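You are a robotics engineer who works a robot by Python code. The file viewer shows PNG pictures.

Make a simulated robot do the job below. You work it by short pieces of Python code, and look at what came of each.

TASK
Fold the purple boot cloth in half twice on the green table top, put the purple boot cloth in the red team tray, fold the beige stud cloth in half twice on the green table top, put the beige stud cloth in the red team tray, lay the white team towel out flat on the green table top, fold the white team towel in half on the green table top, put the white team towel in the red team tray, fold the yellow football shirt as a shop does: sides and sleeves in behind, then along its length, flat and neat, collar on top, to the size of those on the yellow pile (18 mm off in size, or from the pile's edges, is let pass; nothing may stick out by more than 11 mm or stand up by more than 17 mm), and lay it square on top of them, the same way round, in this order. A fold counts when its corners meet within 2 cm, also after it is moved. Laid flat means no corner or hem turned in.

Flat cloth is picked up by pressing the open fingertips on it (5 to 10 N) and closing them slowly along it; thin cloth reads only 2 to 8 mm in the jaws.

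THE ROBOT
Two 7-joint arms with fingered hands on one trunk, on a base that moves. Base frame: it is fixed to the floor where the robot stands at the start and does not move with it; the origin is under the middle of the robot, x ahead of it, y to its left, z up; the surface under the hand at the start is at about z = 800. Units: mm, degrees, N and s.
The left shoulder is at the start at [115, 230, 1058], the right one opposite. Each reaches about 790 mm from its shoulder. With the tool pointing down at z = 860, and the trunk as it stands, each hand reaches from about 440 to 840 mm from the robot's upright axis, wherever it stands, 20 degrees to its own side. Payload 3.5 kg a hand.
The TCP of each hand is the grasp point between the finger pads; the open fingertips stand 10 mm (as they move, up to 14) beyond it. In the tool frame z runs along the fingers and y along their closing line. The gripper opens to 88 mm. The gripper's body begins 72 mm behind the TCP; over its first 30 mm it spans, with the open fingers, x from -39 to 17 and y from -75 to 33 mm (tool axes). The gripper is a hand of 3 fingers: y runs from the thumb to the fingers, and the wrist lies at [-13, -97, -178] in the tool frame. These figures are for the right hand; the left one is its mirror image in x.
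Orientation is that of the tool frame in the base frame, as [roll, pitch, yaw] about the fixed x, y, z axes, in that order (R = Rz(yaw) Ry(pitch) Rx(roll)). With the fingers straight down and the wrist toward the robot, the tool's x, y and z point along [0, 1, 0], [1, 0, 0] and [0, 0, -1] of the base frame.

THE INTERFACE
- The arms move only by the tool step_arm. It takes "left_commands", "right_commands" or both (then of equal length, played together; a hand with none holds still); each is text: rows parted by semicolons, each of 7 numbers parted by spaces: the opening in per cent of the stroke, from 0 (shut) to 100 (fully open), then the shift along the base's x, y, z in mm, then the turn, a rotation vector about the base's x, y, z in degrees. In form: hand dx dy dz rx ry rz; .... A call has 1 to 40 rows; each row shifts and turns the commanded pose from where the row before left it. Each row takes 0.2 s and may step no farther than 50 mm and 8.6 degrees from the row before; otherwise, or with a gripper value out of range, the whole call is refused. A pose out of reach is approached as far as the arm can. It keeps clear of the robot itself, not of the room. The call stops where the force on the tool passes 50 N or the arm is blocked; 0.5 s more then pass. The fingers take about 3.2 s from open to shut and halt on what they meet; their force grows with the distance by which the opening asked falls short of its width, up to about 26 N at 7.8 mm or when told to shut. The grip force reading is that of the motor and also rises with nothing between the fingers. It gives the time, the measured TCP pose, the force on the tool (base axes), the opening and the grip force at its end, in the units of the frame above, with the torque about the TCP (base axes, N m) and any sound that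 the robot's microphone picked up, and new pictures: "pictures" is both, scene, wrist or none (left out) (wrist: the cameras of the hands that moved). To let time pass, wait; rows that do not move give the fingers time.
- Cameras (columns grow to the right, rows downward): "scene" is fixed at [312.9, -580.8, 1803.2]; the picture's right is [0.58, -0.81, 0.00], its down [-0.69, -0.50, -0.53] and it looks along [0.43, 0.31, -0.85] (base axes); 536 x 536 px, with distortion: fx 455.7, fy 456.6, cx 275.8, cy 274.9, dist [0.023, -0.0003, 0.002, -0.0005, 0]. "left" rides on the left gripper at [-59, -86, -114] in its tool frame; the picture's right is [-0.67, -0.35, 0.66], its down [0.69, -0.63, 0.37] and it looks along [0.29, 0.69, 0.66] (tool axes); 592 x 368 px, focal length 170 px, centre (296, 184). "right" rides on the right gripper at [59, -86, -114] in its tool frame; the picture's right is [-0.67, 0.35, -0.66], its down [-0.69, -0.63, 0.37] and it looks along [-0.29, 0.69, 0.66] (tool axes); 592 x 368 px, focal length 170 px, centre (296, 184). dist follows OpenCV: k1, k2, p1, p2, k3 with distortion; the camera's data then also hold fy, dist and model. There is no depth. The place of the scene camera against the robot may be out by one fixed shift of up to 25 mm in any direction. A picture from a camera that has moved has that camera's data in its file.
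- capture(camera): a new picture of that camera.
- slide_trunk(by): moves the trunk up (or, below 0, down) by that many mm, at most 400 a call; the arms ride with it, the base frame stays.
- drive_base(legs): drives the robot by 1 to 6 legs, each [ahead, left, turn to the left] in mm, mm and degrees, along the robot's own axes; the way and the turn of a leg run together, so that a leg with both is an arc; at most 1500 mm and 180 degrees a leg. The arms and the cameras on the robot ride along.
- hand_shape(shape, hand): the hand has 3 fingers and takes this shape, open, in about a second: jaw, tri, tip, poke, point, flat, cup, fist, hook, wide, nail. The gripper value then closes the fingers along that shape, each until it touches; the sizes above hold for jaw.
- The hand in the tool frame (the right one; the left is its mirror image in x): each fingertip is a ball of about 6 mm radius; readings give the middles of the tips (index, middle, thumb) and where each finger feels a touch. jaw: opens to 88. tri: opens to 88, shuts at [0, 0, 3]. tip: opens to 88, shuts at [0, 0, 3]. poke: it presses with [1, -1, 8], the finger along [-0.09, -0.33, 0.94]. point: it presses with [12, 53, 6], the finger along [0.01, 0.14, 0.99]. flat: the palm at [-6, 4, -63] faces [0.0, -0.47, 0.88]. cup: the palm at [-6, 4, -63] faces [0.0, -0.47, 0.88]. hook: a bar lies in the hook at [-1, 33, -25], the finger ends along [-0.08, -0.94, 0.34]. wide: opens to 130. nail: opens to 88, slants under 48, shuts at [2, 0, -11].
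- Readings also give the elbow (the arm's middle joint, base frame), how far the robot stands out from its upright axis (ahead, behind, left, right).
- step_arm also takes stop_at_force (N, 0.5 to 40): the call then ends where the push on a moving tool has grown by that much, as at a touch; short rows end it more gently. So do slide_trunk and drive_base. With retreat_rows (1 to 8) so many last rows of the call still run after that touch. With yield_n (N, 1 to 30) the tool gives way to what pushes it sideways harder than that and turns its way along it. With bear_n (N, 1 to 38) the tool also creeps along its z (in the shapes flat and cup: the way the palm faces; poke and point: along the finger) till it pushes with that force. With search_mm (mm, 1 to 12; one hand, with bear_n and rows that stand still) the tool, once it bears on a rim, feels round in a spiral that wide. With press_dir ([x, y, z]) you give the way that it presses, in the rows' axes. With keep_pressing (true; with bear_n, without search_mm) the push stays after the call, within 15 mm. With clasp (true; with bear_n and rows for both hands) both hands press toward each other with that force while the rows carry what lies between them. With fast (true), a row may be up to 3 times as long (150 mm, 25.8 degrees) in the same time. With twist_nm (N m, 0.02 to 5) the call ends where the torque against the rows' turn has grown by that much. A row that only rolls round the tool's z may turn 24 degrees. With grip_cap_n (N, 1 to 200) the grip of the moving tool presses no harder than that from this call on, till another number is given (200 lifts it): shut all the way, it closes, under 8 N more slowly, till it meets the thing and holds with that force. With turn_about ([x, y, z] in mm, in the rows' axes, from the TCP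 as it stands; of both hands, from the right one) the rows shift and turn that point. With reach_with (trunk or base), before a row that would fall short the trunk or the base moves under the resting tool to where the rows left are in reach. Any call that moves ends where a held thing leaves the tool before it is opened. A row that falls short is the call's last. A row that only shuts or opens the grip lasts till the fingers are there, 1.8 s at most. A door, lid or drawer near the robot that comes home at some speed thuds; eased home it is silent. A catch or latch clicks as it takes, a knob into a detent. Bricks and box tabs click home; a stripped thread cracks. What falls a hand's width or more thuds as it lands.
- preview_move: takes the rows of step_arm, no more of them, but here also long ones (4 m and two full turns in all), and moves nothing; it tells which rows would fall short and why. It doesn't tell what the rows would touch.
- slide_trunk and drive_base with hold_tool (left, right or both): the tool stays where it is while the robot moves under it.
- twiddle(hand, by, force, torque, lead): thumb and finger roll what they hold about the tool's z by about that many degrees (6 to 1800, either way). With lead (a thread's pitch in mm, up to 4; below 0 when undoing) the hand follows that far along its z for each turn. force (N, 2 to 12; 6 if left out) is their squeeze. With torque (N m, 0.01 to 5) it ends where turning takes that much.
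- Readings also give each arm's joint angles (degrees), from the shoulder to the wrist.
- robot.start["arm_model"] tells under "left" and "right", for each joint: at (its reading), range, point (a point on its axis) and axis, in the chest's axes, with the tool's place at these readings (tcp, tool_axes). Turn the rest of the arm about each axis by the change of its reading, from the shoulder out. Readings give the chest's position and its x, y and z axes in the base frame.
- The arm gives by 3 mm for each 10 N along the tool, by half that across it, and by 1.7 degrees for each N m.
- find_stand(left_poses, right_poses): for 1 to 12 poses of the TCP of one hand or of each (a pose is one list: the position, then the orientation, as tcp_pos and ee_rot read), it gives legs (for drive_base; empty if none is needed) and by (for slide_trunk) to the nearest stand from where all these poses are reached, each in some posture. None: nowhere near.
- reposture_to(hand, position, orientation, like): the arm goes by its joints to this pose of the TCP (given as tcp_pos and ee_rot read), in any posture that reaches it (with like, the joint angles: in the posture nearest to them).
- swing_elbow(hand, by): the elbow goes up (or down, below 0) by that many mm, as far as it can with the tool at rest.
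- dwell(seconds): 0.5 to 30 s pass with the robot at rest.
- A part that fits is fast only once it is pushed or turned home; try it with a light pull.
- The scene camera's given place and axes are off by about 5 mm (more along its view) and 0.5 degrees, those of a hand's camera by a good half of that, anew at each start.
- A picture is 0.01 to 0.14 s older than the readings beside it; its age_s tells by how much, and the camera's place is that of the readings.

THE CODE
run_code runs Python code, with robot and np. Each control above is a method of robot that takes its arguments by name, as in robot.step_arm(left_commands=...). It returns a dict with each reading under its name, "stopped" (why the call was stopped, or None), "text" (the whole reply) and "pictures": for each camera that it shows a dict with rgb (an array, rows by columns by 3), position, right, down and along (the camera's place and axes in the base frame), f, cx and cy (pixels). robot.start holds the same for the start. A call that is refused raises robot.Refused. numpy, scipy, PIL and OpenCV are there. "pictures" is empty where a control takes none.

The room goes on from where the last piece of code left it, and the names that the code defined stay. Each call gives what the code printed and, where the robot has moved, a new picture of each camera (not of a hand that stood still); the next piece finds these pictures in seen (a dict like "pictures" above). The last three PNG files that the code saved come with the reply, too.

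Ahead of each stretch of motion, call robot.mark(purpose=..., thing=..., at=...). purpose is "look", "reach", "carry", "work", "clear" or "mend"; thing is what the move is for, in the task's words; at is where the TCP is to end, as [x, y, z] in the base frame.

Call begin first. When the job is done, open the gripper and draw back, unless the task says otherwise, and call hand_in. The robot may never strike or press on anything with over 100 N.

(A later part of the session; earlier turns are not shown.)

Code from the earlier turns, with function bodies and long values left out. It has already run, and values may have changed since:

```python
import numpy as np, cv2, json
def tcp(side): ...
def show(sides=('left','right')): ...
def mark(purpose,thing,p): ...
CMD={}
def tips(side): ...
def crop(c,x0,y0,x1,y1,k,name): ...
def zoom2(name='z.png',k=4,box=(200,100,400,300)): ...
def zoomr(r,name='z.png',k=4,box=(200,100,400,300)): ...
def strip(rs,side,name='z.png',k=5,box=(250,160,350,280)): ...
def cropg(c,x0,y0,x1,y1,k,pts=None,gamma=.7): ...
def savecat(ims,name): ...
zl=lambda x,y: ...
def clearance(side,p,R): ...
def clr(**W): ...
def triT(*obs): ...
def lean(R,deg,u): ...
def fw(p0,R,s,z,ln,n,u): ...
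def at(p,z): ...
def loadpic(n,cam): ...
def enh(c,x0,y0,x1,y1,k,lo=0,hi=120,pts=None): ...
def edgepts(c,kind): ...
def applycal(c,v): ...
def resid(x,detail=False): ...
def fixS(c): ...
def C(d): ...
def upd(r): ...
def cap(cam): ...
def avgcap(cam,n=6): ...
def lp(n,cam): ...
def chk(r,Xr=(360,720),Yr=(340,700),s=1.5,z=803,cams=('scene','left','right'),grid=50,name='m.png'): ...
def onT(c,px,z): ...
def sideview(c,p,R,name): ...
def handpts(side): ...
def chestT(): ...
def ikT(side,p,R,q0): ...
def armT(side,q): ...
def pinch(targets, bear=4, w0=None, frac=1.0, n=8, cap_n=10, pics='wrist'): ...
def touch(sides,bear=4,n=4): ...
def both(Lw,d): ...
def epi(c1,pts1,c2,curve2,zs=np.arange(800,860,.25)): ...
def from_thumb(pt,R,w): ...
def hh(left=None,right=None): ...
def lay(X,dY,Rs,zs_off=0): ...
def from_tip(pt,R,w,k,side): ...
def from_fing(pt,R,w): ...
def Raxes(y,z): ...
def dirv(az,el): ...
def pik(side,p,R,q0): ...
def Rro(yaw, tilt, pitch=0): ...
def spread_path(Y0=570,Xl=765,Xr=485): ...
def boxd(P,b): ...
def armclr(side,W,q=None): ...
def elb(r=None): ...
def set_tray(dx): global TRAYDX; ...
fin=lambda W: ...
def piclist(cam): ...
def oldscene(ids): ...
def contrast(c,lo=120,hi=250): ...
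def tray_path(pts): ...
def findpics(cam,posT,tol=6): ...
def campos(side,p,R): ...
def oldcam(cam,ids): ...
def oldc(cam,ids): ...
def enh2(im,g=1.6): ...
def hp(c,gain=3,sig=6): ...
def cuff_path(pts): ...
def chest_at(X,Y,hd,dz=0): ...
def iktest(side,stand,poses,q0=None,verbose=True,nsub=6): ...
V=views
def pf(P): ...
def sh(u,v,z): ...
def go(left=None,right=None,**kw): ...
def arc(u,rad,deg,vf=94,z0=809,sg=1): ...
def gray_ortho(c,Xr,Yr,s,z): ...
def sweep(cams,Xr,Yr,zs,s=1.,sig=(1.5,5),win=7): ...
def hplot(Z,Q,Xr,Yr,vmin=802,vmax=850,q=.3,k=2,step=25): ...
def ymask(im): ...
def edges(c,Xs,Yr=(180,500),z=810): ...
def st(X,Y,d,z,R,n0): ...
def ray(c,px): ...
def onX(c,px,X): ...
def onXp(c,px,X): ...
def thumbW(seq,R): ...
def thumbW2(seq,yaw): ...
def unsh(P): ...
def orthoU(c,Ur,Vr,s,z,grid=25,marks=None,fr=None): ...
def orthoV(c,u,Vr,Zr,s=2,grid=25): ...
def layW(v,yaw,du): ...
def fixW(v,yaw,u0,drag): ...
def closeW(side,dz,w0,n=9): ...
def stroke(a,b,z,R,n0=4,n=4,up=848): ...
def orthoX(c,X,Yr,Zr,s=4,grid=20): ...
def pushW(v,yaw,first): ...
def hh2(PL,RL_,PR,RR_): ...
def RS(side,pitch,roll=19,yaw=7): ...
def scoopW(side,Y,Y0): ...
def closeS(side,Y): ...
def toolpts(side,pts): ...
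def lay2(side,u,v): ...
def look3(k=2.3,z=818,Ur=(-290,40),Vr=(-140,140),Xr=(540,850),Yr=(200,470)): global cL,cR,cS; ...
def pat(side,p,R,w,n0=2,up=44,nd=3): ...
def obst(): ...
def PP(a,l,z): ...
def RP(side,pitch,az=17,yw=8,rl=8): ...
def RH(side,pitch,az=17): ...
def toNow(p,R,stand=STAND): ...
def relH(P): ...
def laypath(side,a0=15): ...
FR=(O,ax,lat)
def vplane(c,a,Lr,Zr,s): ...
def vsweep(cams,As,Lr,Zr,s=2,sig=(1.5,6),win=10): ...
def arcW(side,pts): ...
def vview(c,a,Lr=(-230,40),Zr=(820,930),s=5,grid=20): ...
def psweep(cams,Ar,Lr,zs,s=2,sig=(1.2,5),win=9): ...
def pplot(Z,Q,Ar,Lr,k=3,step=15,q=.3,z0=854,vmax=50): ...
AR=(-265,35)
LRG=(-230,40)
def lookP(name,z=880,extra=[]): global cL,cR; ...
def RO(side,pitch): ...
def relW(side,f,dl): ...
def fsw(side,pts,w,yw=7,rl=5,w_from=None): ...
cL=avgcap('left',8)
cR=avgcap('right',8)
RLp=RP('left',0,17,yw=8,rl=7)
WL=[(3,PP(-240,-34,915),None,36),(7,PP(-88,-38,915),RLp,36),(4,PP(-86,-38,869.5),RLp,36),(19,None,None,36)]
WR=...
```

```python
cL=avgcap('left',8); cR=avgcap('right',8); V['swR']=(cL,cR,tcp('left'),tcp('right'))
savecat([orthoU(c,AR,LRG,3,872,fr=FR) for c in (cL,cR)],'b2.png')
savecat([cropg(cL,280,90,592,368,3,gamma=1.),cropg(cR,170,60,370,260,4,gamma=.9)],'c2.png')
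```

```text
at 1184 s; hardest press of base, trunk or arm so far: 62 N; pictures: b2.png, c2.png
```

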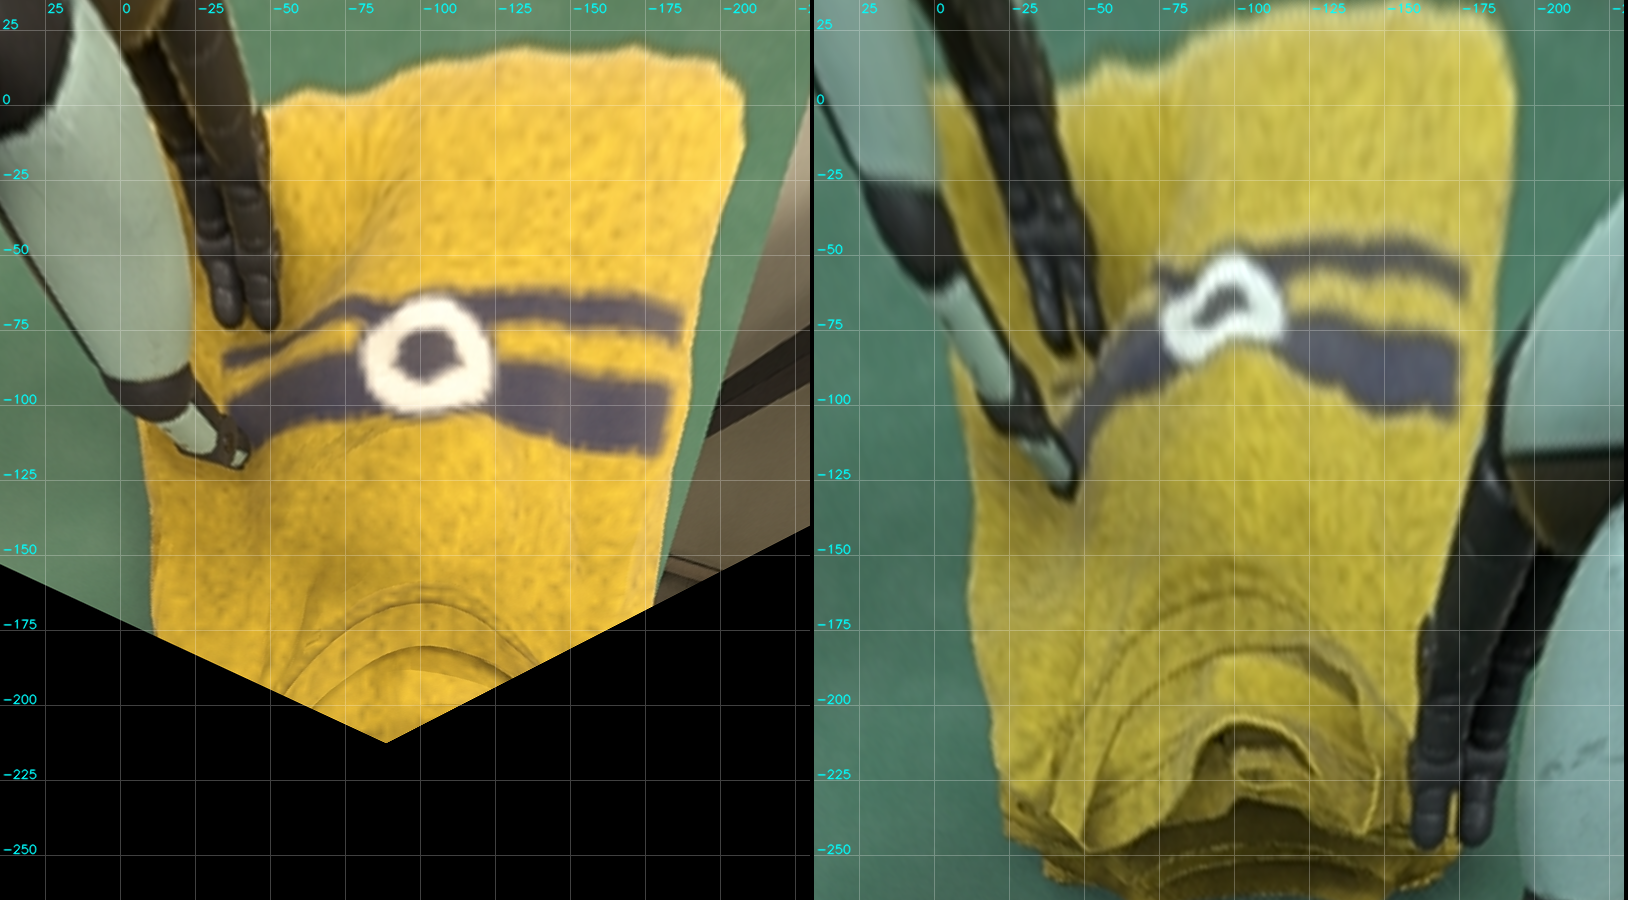

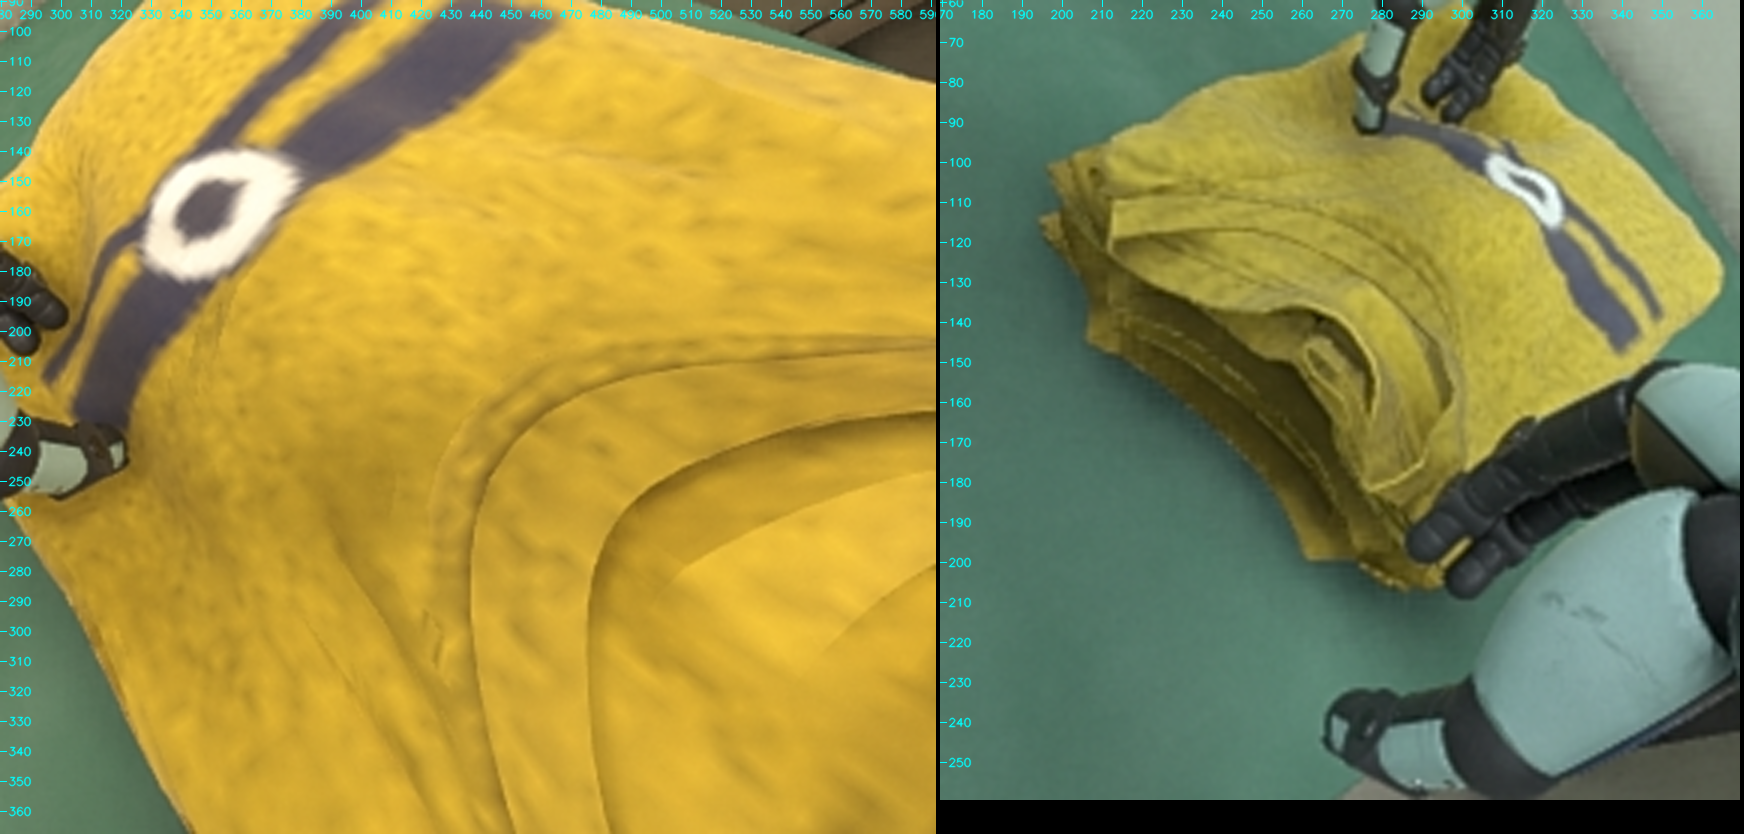

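```python
RLs=RP('left',0,17,yw=9,rl=12); RRs=RP('right',0,17,yw=9,rl=12)
pl=tcp('left')[0]
WL=[(4,pl+[0,0,48],None,36),(9,PP(-200,-40,918),RLs,(36,0))]
WR=[(4,PP(-268,-164,915),None,(36,25)),(9,PP(-200,-156,918),RRs,(25,0))]
print(hh(WL,WR))
mark('work','yellow football shirt',WL[-1][1])
r=go(left=WL,right=WR)
```

```text
hand-hand (25.8, 11)
25.8
left forearm clr (98, 'table', 12) elbow [320. -75. 939.] ikerr 0.6
right forearm clr (86, 'table', 0) elbow [ 393. -647.  959.] ikerr 0.3
left clearance (91.0, 'table5')
right clearance (109.5, 'table5')
left 13 rows, max step [18.9  0.6]
right 13 rows, max step [10.4  0.7]
t 1187.2 stopped None base [  78.4 -398.9    5. ] chest z 1153.3
  left [ 608.7 -270.3  917.5] ypr [  7.8   0.3 -11.9] w 0.0 gf 8.7 F [-0.4  0.7  1.8] q [45, 21, -24, 107, 57, -114, 88]
  right [ 642.7 -381.8  918.4] ypr [26.2 -0.2 11.8] w 0.0 gf 4.7 F [0.5 0.3 1.1] q [51, 17, -22, 94, 65, -101, 57]
  >> ["left joints allow a turn about the tool's z of: [300.0, -60.0]", "right joints allow a turn about the tool's z of: [80.0, -100.0]", 'hardest press of base, trunk or arm so far: 62 N', 'stops so far: 1']
   elbows [[320.0, -72.0, 940.0], [393.0, -648.0, 959.0]]
at 1187 s; hardest press of base, trunk or arm so far: 62 N; pictures: scene, right, left
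```

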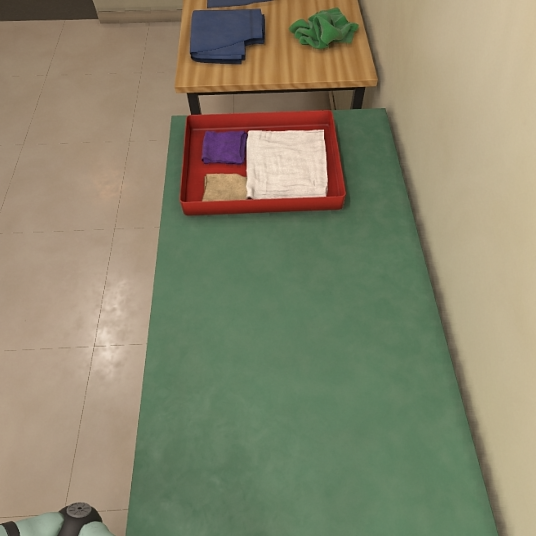

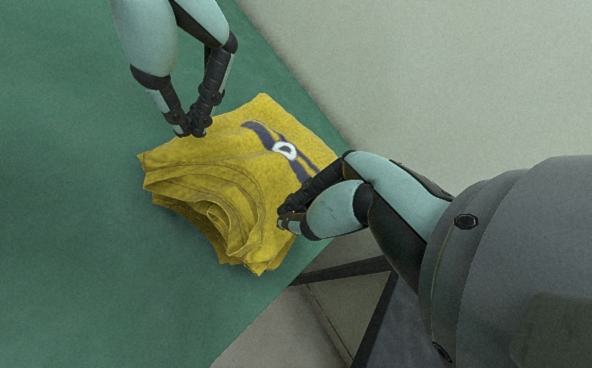

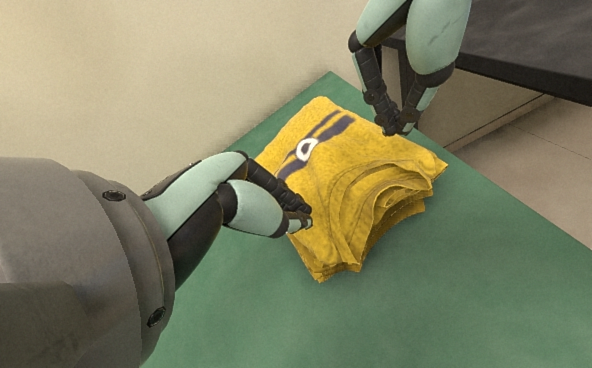

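```python
Z,Q=lookP('hov2',875)
```

```text
at 1187 s; hardest press of base, trunk or arm so far: 62 N; pictures: b2.png, c2.png
```

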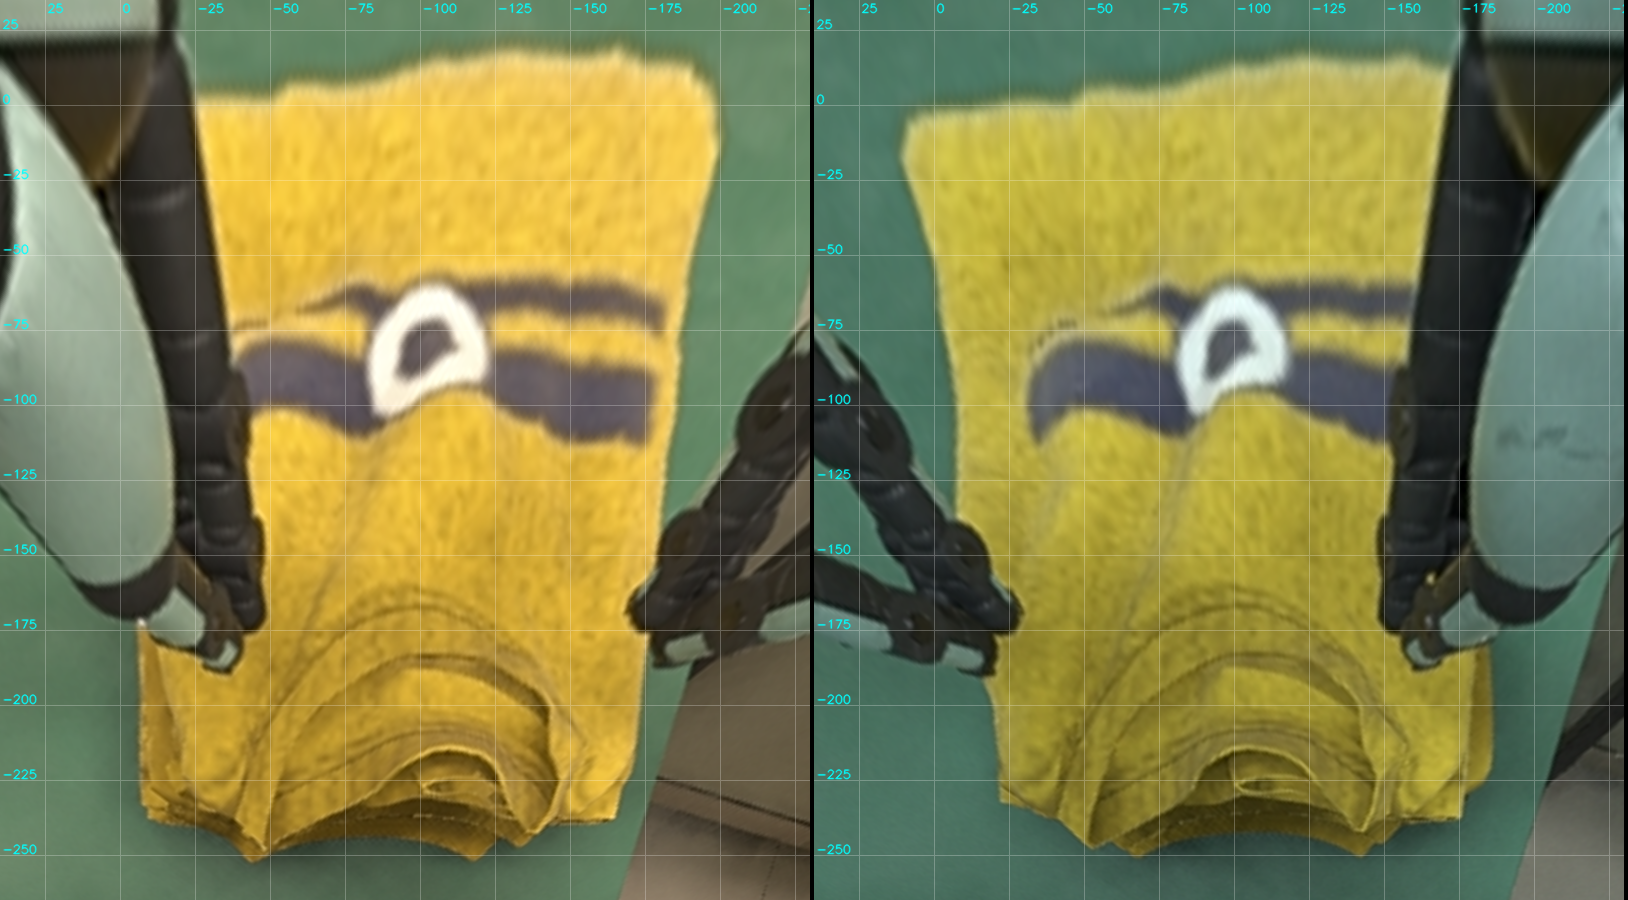

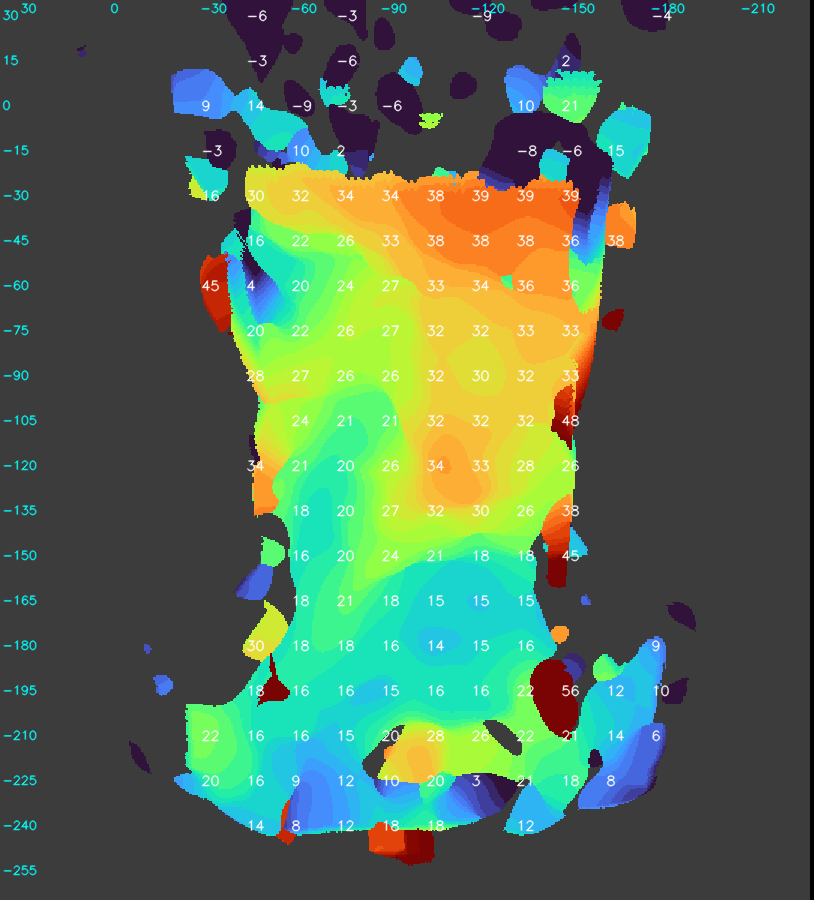

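```python
WL=[(2,PP(-210,-38,895),RLs,0),(3,PP(-211,-38,867),RLs,0),(5,PP(-209,-22,866),RLs,0),(3,None,None,0)]
WR=[(2,PP(-210,-157,895),RRs,0),(3,PP(-211,-157,866),RRs,0),(5,PP(-208,-173,865),RRs,0),(3,None,None,0)]
print(hh(WL,WR))
mark('work','yellow football shirt',WL[-2][1])
r=go(left=WL,right=WR)
print(r['left_mean force'],r['right_mean force'])
```

```text
hand-hand (29.6, 0)
29.6
left forearm clr (93, 'table', 4) elbow [289. -53. 921.] ikerr 0.4
right forearm clr (85, 'table', 5) elbow [ 370. -662.  936.] ikerr 0.4
left clearance (79.0, 'table5')
right clearance (78.0, 'table5')
left 13 rows, max step [14.8  0.2]
right 13 rows, max step [15.3  0.2]
t 1190.0 stopped None base [  78.4 -398.9    5. ] chest z 1153.3
  left [ 594.7 -257.   866.4] ypr [  7.9  -0.3 -12.1] w 0.0 gf 15.5 F [ 0.5 -0.   1.5] q [38, 23, -27, 108, 51, -105, 83]
  right [ 639.8 -400.   865.5] ypr [25.7  0.  12.2] w 0.0 gf 15.9 F [-0.8  0.9  2.2] q [45, 19, -23, 93, 60, -92, 50]
  >> ["left joints allow a turn about the tool's z of: [290.0, -60.0]", "right joints allow a turn about the tool's z of: [80.0, -100.0]", 'hardest press of base, trunk or arm so far: 62 N', 'stops so far: 1']
   elbows [[288.0, -55.0, 921.0], [370.0, -665.0, 936.0]]
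[0.27, -0.3, 1.42] [0.0, 1.01, 2.1]
at 1190 s; hardest press of base, trunk or arm so far: 62 N; pictures: scene, right, left
```

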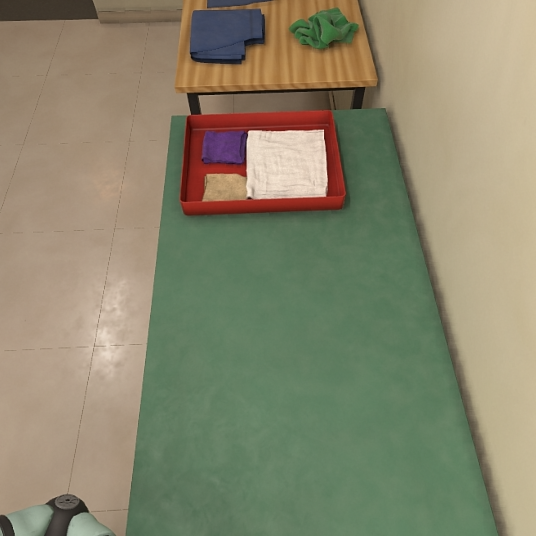

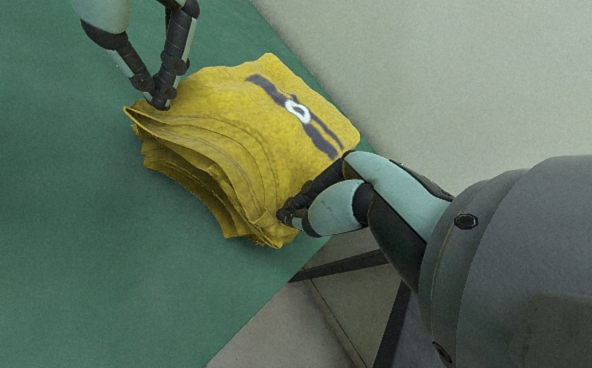

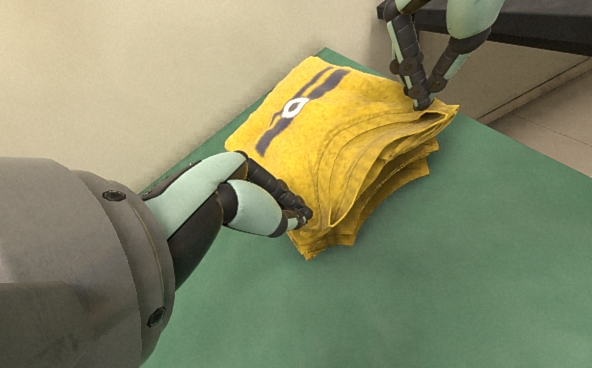

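```python
cL=avgcap('left',8); cR=avgcap('right',8); V['spr1']=(cL,cR,tcp('left'),tcp('right'))
savecat([orthoU(c,AR,LRG,3,868,fr=FR) for c in (cL,cR)],'b2.png')
```

```text
at 1197 s; hardest press of base, trunk or arm so far: 62 N; pictures: b2.png
```

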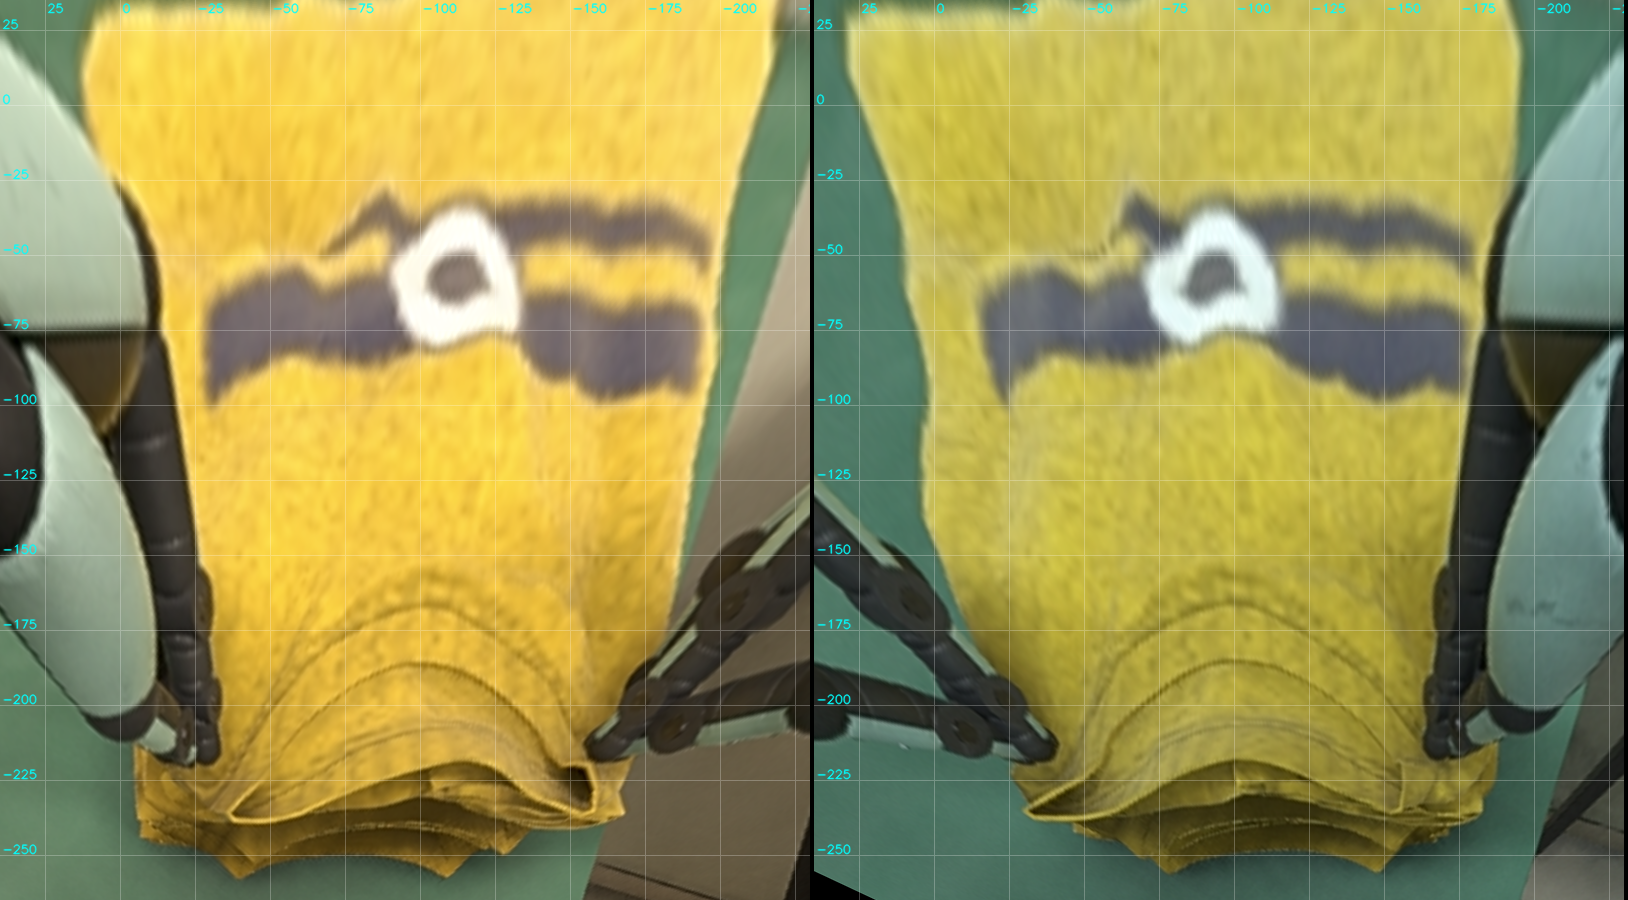

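```python
def pats(side,pts,R,w=0,up=905):
    W=[]; p=tcp(side)[0]; W.append((2,np.r_[p[:2],up-8],None,w))
    for (a,l0,a1,l1,z) in pts:
        W+=[(2,PP(a,l0,up),R,w),(3,PP(a,l0,z+2),R,w),(3,PP(a1,l1,z),R,w),(1,None,None,w),(2,PP(a1,l1,up-3),R,w)]
    return W
WL=pats('left',[(-172,-30,-172,-19,864.5),(-135,-28,-135,-17,865),(-98,-26,-98,-17,865)],RLs)
WR=pats('right',[(-172,-160,-172,-171,864.5),(-135,-159,-135,-170,865),(-98,-160,-98,-169,865)],RRs)
print(sum(w[0] for w in WL),hh(WL,WR))
mark('work','yellow football shirt',WL[-2][1] if WL[-2][1] is not None else WL[-3][1])
r=go(left=WL,right=WR)
```

```text
hand-hand (41.7, 3)
35 41.7
left forearm clr (96, 'table', 0) elbow [353. -63. 979.] ikerr 0.9
right forearm clr (92, 'table', 0) elbow [ 436. -597. 1023.] ikerr 0.9
left clearance (77.5, 'table5')
right clearance (77.5, 'table5')
left 35 rows, max step [19.7  0.2]
right 35 rows, max step [19.8  0.2]
t 1204.7 stopped None base [  78.4 -398.9    5. ] chest z 1154.1
  left [ 699.  -218.1  901.8] ypr [  7.9   0.2 -12.3] w 0.0 gf 7.6 F [-0.9 -0.5  0.4] q [53, 25, -23, 83, 55, -92, 69]
  right [ 744.3 -364.5  901.2] ypr [26.2  0.3 12. ] w 0.0 gf 7.5 F [ 1.6 -1.4  1.7] q [66, 13, -22, 57, 61, -79, 35]
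  >> ["left joints allow a turn about the tool's z of: [90.0, -90.0]", "right joints allow a turn about the tool's z of: [70.0, -40.0]", 'hardest press of base, trunk or arm so far: 62 N', 'stops so far: 1']
   elbows [[350.0, -59.0, 981.0], [434.0, -601.0, 1021.0]]
at 1205 s; hardest press of base, trunk or arm so far: 62 N; pictures: scene, right, left
```

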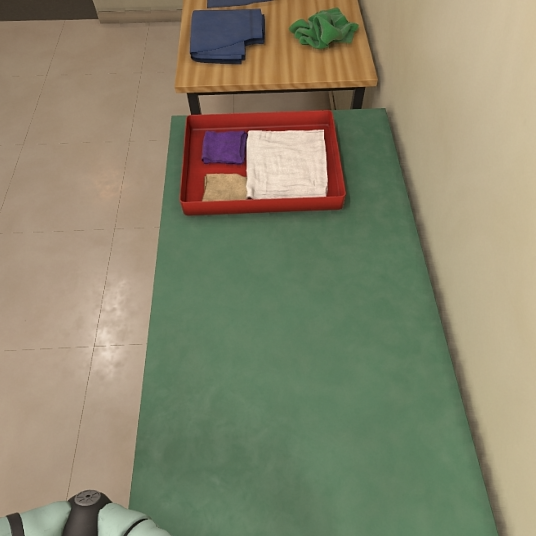

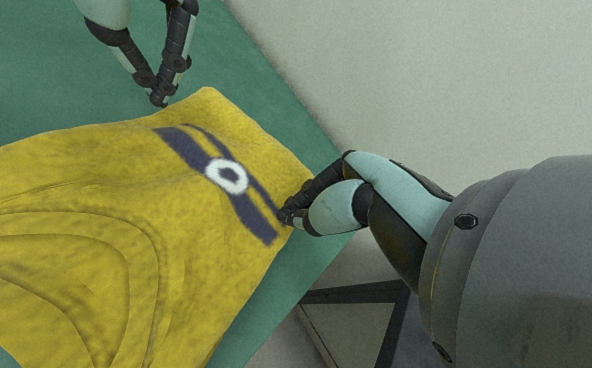

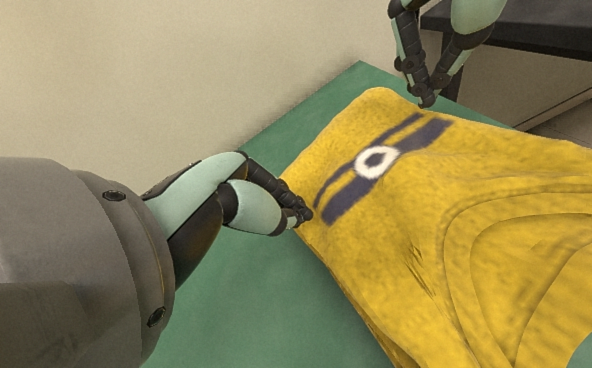

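```python
Z,Q=lookP('p1',875)
```

```text
at 1206 s; hardest press of base, trunk or arm so far: 62 N; pictures: b2.png, c2.png
```

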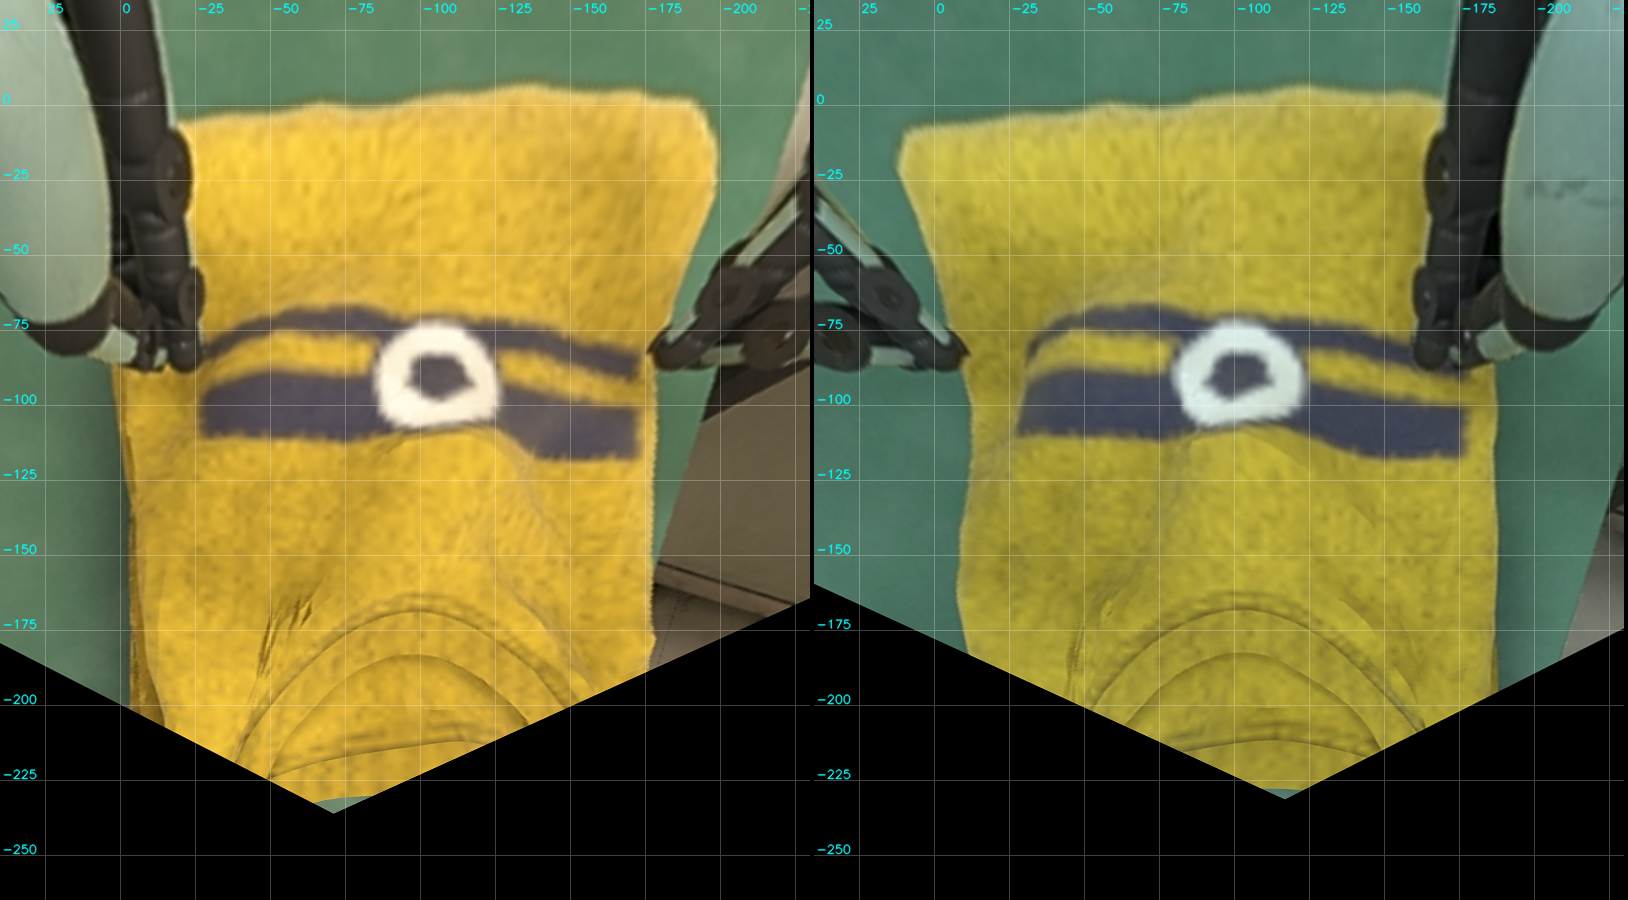

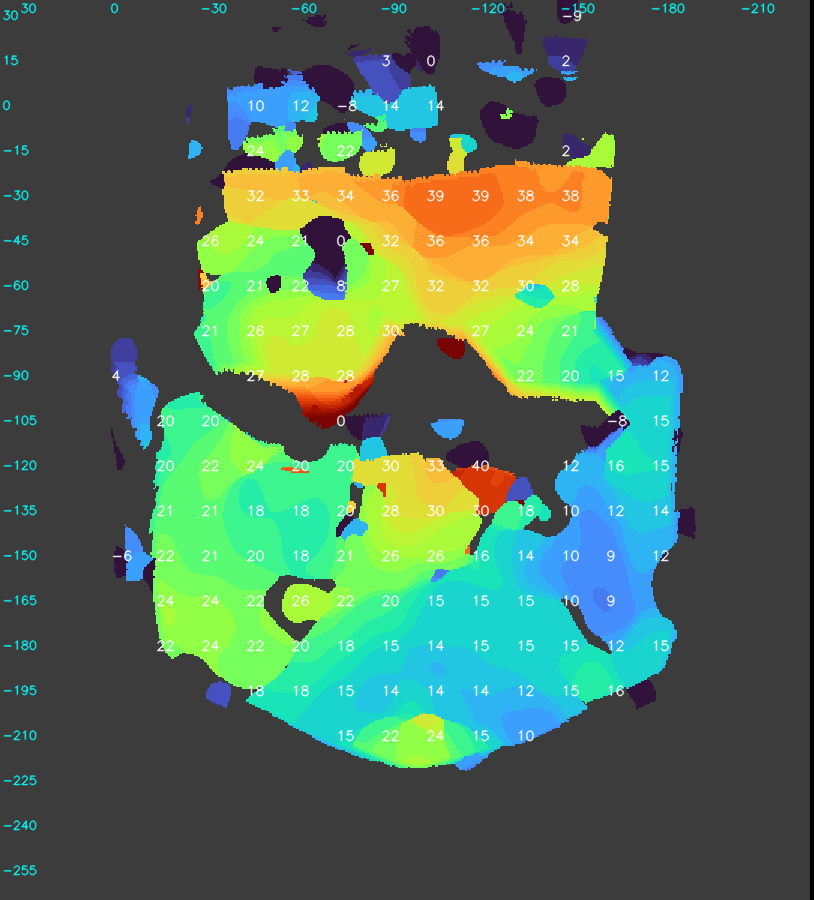

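```python
RLf=RP('left',12,17,yw=9,rl=12); RRf=RP('right',12,17,yw=9,rl=12)
RLn=RP('left',12,17,yw=8,rl=19); RRn=RP('right',12,17,yw=8,rl=19)
def pats2(side,pts,w=0,up=912,first=True):
    W=[]
    for (a,l0,a1,l1,z,R) in pts:
        W+=[(3,PP(a,l0,up),R,w),(3,PP(a,l0,z+5),R,w),(2,PP(a1,l1,z),R,w),(2,None,None,w),(2,PP(a1,l1,up-3),R,w)]
    return W
WL=pats2('left',[(-60,-24,-58,-19,865,RLf),(-26,-21,-19,-21,865,RLf),(-24,-52,-17,-52,866,RLn)])
WR=pats2('right',[(-60,-163,-58,-168,865,RRf),(-22,-168,-17,-168,865,RRf),(-20,-138,-15,-138,866,RRn)])
print(sum(w[0] for w in WL),hh(WL,WR),armclr('right',WR))
mark('work','yellow football shirt',WL[-1][1])
r=go(left=WL,right=WR)
```

```text
hand-hand (25.0, 30)
36 25.0 ((78, 'pile', 33), array([ 449., -521., 1107.]), array([ 88.,   7., -66.,  11., 115., -37.,  -2.]), 22.2)
left forearm clr (79, 'pile', 31) elbow [ 382.  -87. 1010.] ikerr 1.0
right forearm clr (78, 'pile', 33) elbow [ 449. -521. 1107.] ikerr 22.2
left clearance (84.7, 'table5')
right clearance (84.7, 'table5')
right hand would fall short: row 17, 19, 30, 31 (row 17: the arm is stretched; short by 10.0 mm and 0.0 degrees; the last pose is in reach with the trunk moved by -100.0 mm; with reach_with the robot looks for a place from which the rows are in reach)
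left fingertips at the last pose, as now bent (base frame): [[305.0, -764.0, 908.0], [319.0, -755.0, 903.0], [312.0, -757.0, 909.0]]
right fingertips at the last pose, as now bent (base frame): [[266.0, -823.0, 908.0], [265.0, -840.0, 903.0], [262.0, -833.0, 908.0]]
Traceback (most recent call last):
  File "code481", line 12, in <module>
    r=go(left=WL,right=WR)
  File "code314", line 14, in go
    return _go1(left=Ws['left'],right=Ws['right'],**kw)
  File "code196", line 25, in go
    r=_go0(left=left,right=right,force=force,**kw); elb(r); return r
  File "code27", line 24, in go
    print(p['text']); raise RuntimeError('not in reach; nothing moved')
                      ^^^^^^^^^^^^^^^^^^^^^^^^^^^^^^^^^^^^^^^^^^^^^^^^^
RuntimeError: not in reach; nothing moved
at 1206 s; hardest press of base, trunk or arm so far: 62 N; pictures: scene
```

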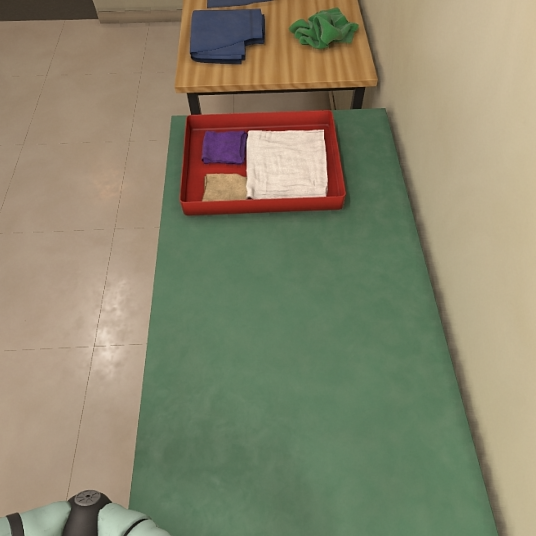

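```python
Z,Q=lookP('p2',872)
```

```text
at 1206 s; hardest press of base, trunk or arm so far: 62 N; pictures: b2.png, c2.png
```

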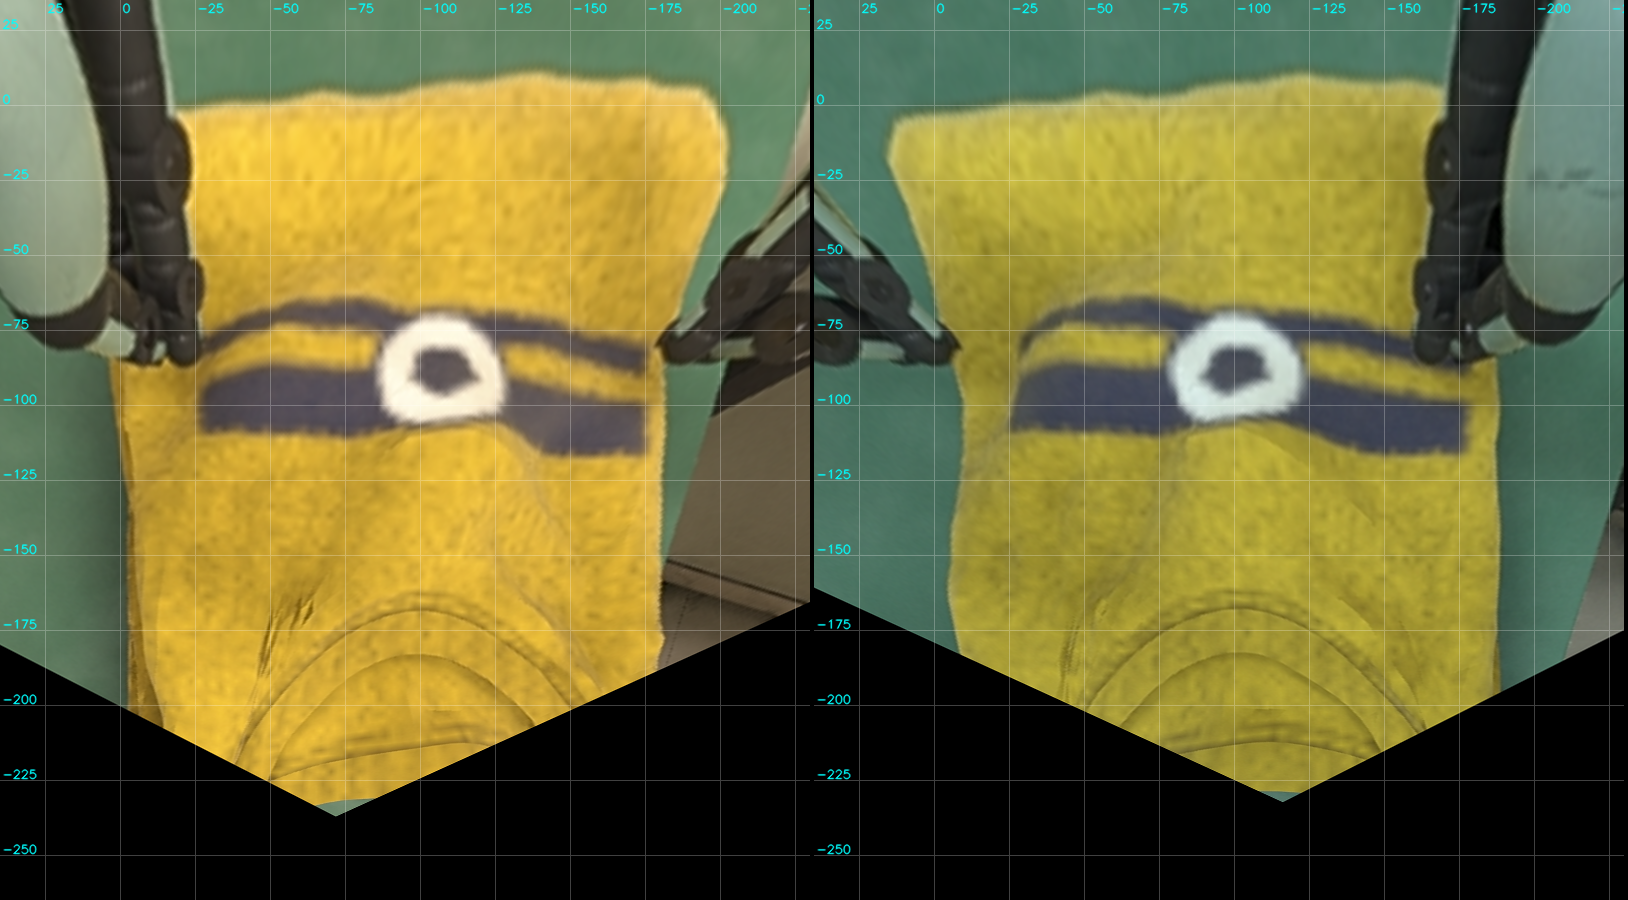

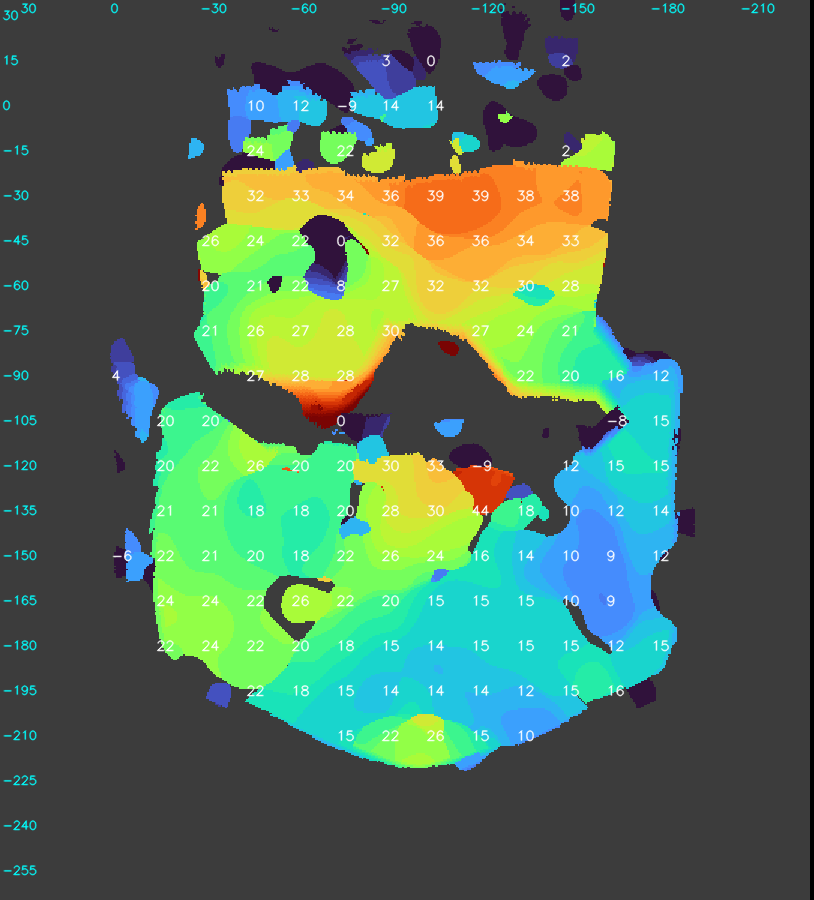

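```python
mark('work','yellow football shirt',PP(-17,-52,866))
r=upd(robot.slide_trunk(by=-55,hold_tool='both')); CMD.clear(); show(); elb(r)
RLf=RP('left',16,17,yw=9,rl=12); RRf=RP('right',16,17,yw=9,rl=12)
RLn=RP('left',16,17,yw=8,rl=16); RRn=RP('right',16,17,yw=8,rl=16)
WL=pats2('left',[(-60,-24,-58,-19,865,RLf),(-24,-21,-17,-21,865,RLf),(-22,-52,-15,-52,866,RLn)])
WR=pats2('right',[(-60,-163,-58,-168,865,RRf),(-20,-168,-15,-168,865,RRf),(-18,-138,-13,-138,866,RRn)])
print(sum(w[0] for w in WL),hh(WL,WR),armclr('right',WR),armclr('left',WL))
```

```text
t 1207.5 stopped None base [  78.5 -399.     5. ] chest z 1096.0
  left [ 698.6 -218.1  902.5] ypr [  7.9   0.3 -12.2] w 0.0 gf 3.2 F [1.6 2.8 2.8] q [59, 27, -19, 93, 63, -108, 78]
  right [ 743.9 -364.9  902.6] ypr [26.2  0.3 11.9] w 0.0 gf 3.2 F [ 0.8 -0.6  1.5] q [71, 16, -18, 70, 65, -94, 46]
   elbows [[379.0, -52.0, 932.0], [459.0, -608.0, 964.0]]
hand-hand (11.9, 30)
36 11.9 ((74, 'pile', 33), array([ 469., -562.,  998.]), array([ 79.,  10., -19.,  46.,  54., -59.,  26.]), 0.9) ((59, 'pile', 31), array([401., -72., 950.]), array([ 65.,  25., -24.,  75.,  42., -76.,  64.]), 0.8)
at 1208 s; hardest press of base, trunk or arm so far: 62 N; pictures: scene
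```

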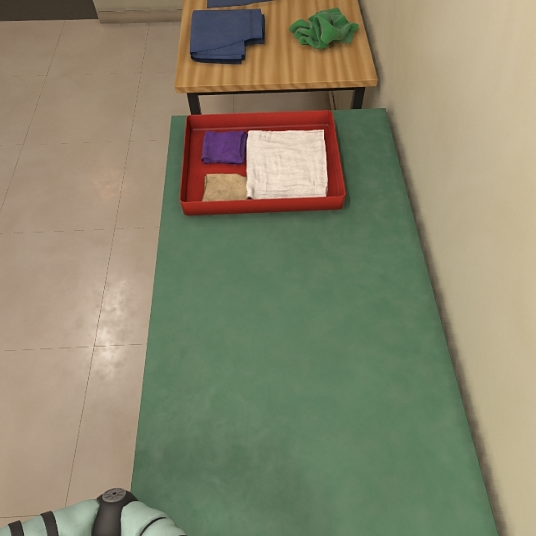

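```python
r=go(left=WL,right=WR)
```

```text
left forearm clr (59, 'pile', 31) elbow [401. -72. 950.] ikerr 0.8
right forearm clr (74, 'pile', 33) elbow [ 469. -562.  998.] ikerr 0.9
left clearance (82.4, 'table4')
right clearance (82.4, 'table4')
left 36 rows, max step [22.5  5.2]
right 36 rows, max step [22.5  5.2]
t 1218.1 stopped None base [  78.4 -398.9    5. ] chest z 1095.5
  left [ 789.6 -228.4  909.5] ypr [  9.1  15.6 -13.8] w 0.0 gf 3.3 F [-0.6  0.7  0.2] q [65, 24, -23, 77, 42, -78, 65]
  right [ 816.3 -310.   907.6] ypr [24.9 15.8 13.8] w 0.0 gf 3.1 F [ 0.1 -0.2  0.5] q [78, 10, -19, 48, 52, -60, 28]
  >> ["left joints allow a turn about the tool's z of: [80.0, -80.0]", "right joints allow a turn about the tool's z of: [60.0, -30.0]", 'hardest press of base, trunk or arm so far: 62 N', 'stops so far: 1']
   elbows [[399.0, -75.0, 949.0], [467.0, -565.0, 993.0]]
at 1218 s; hardest press of base, trunk or arm so far: 62 N; pictures: scene, right, left
```

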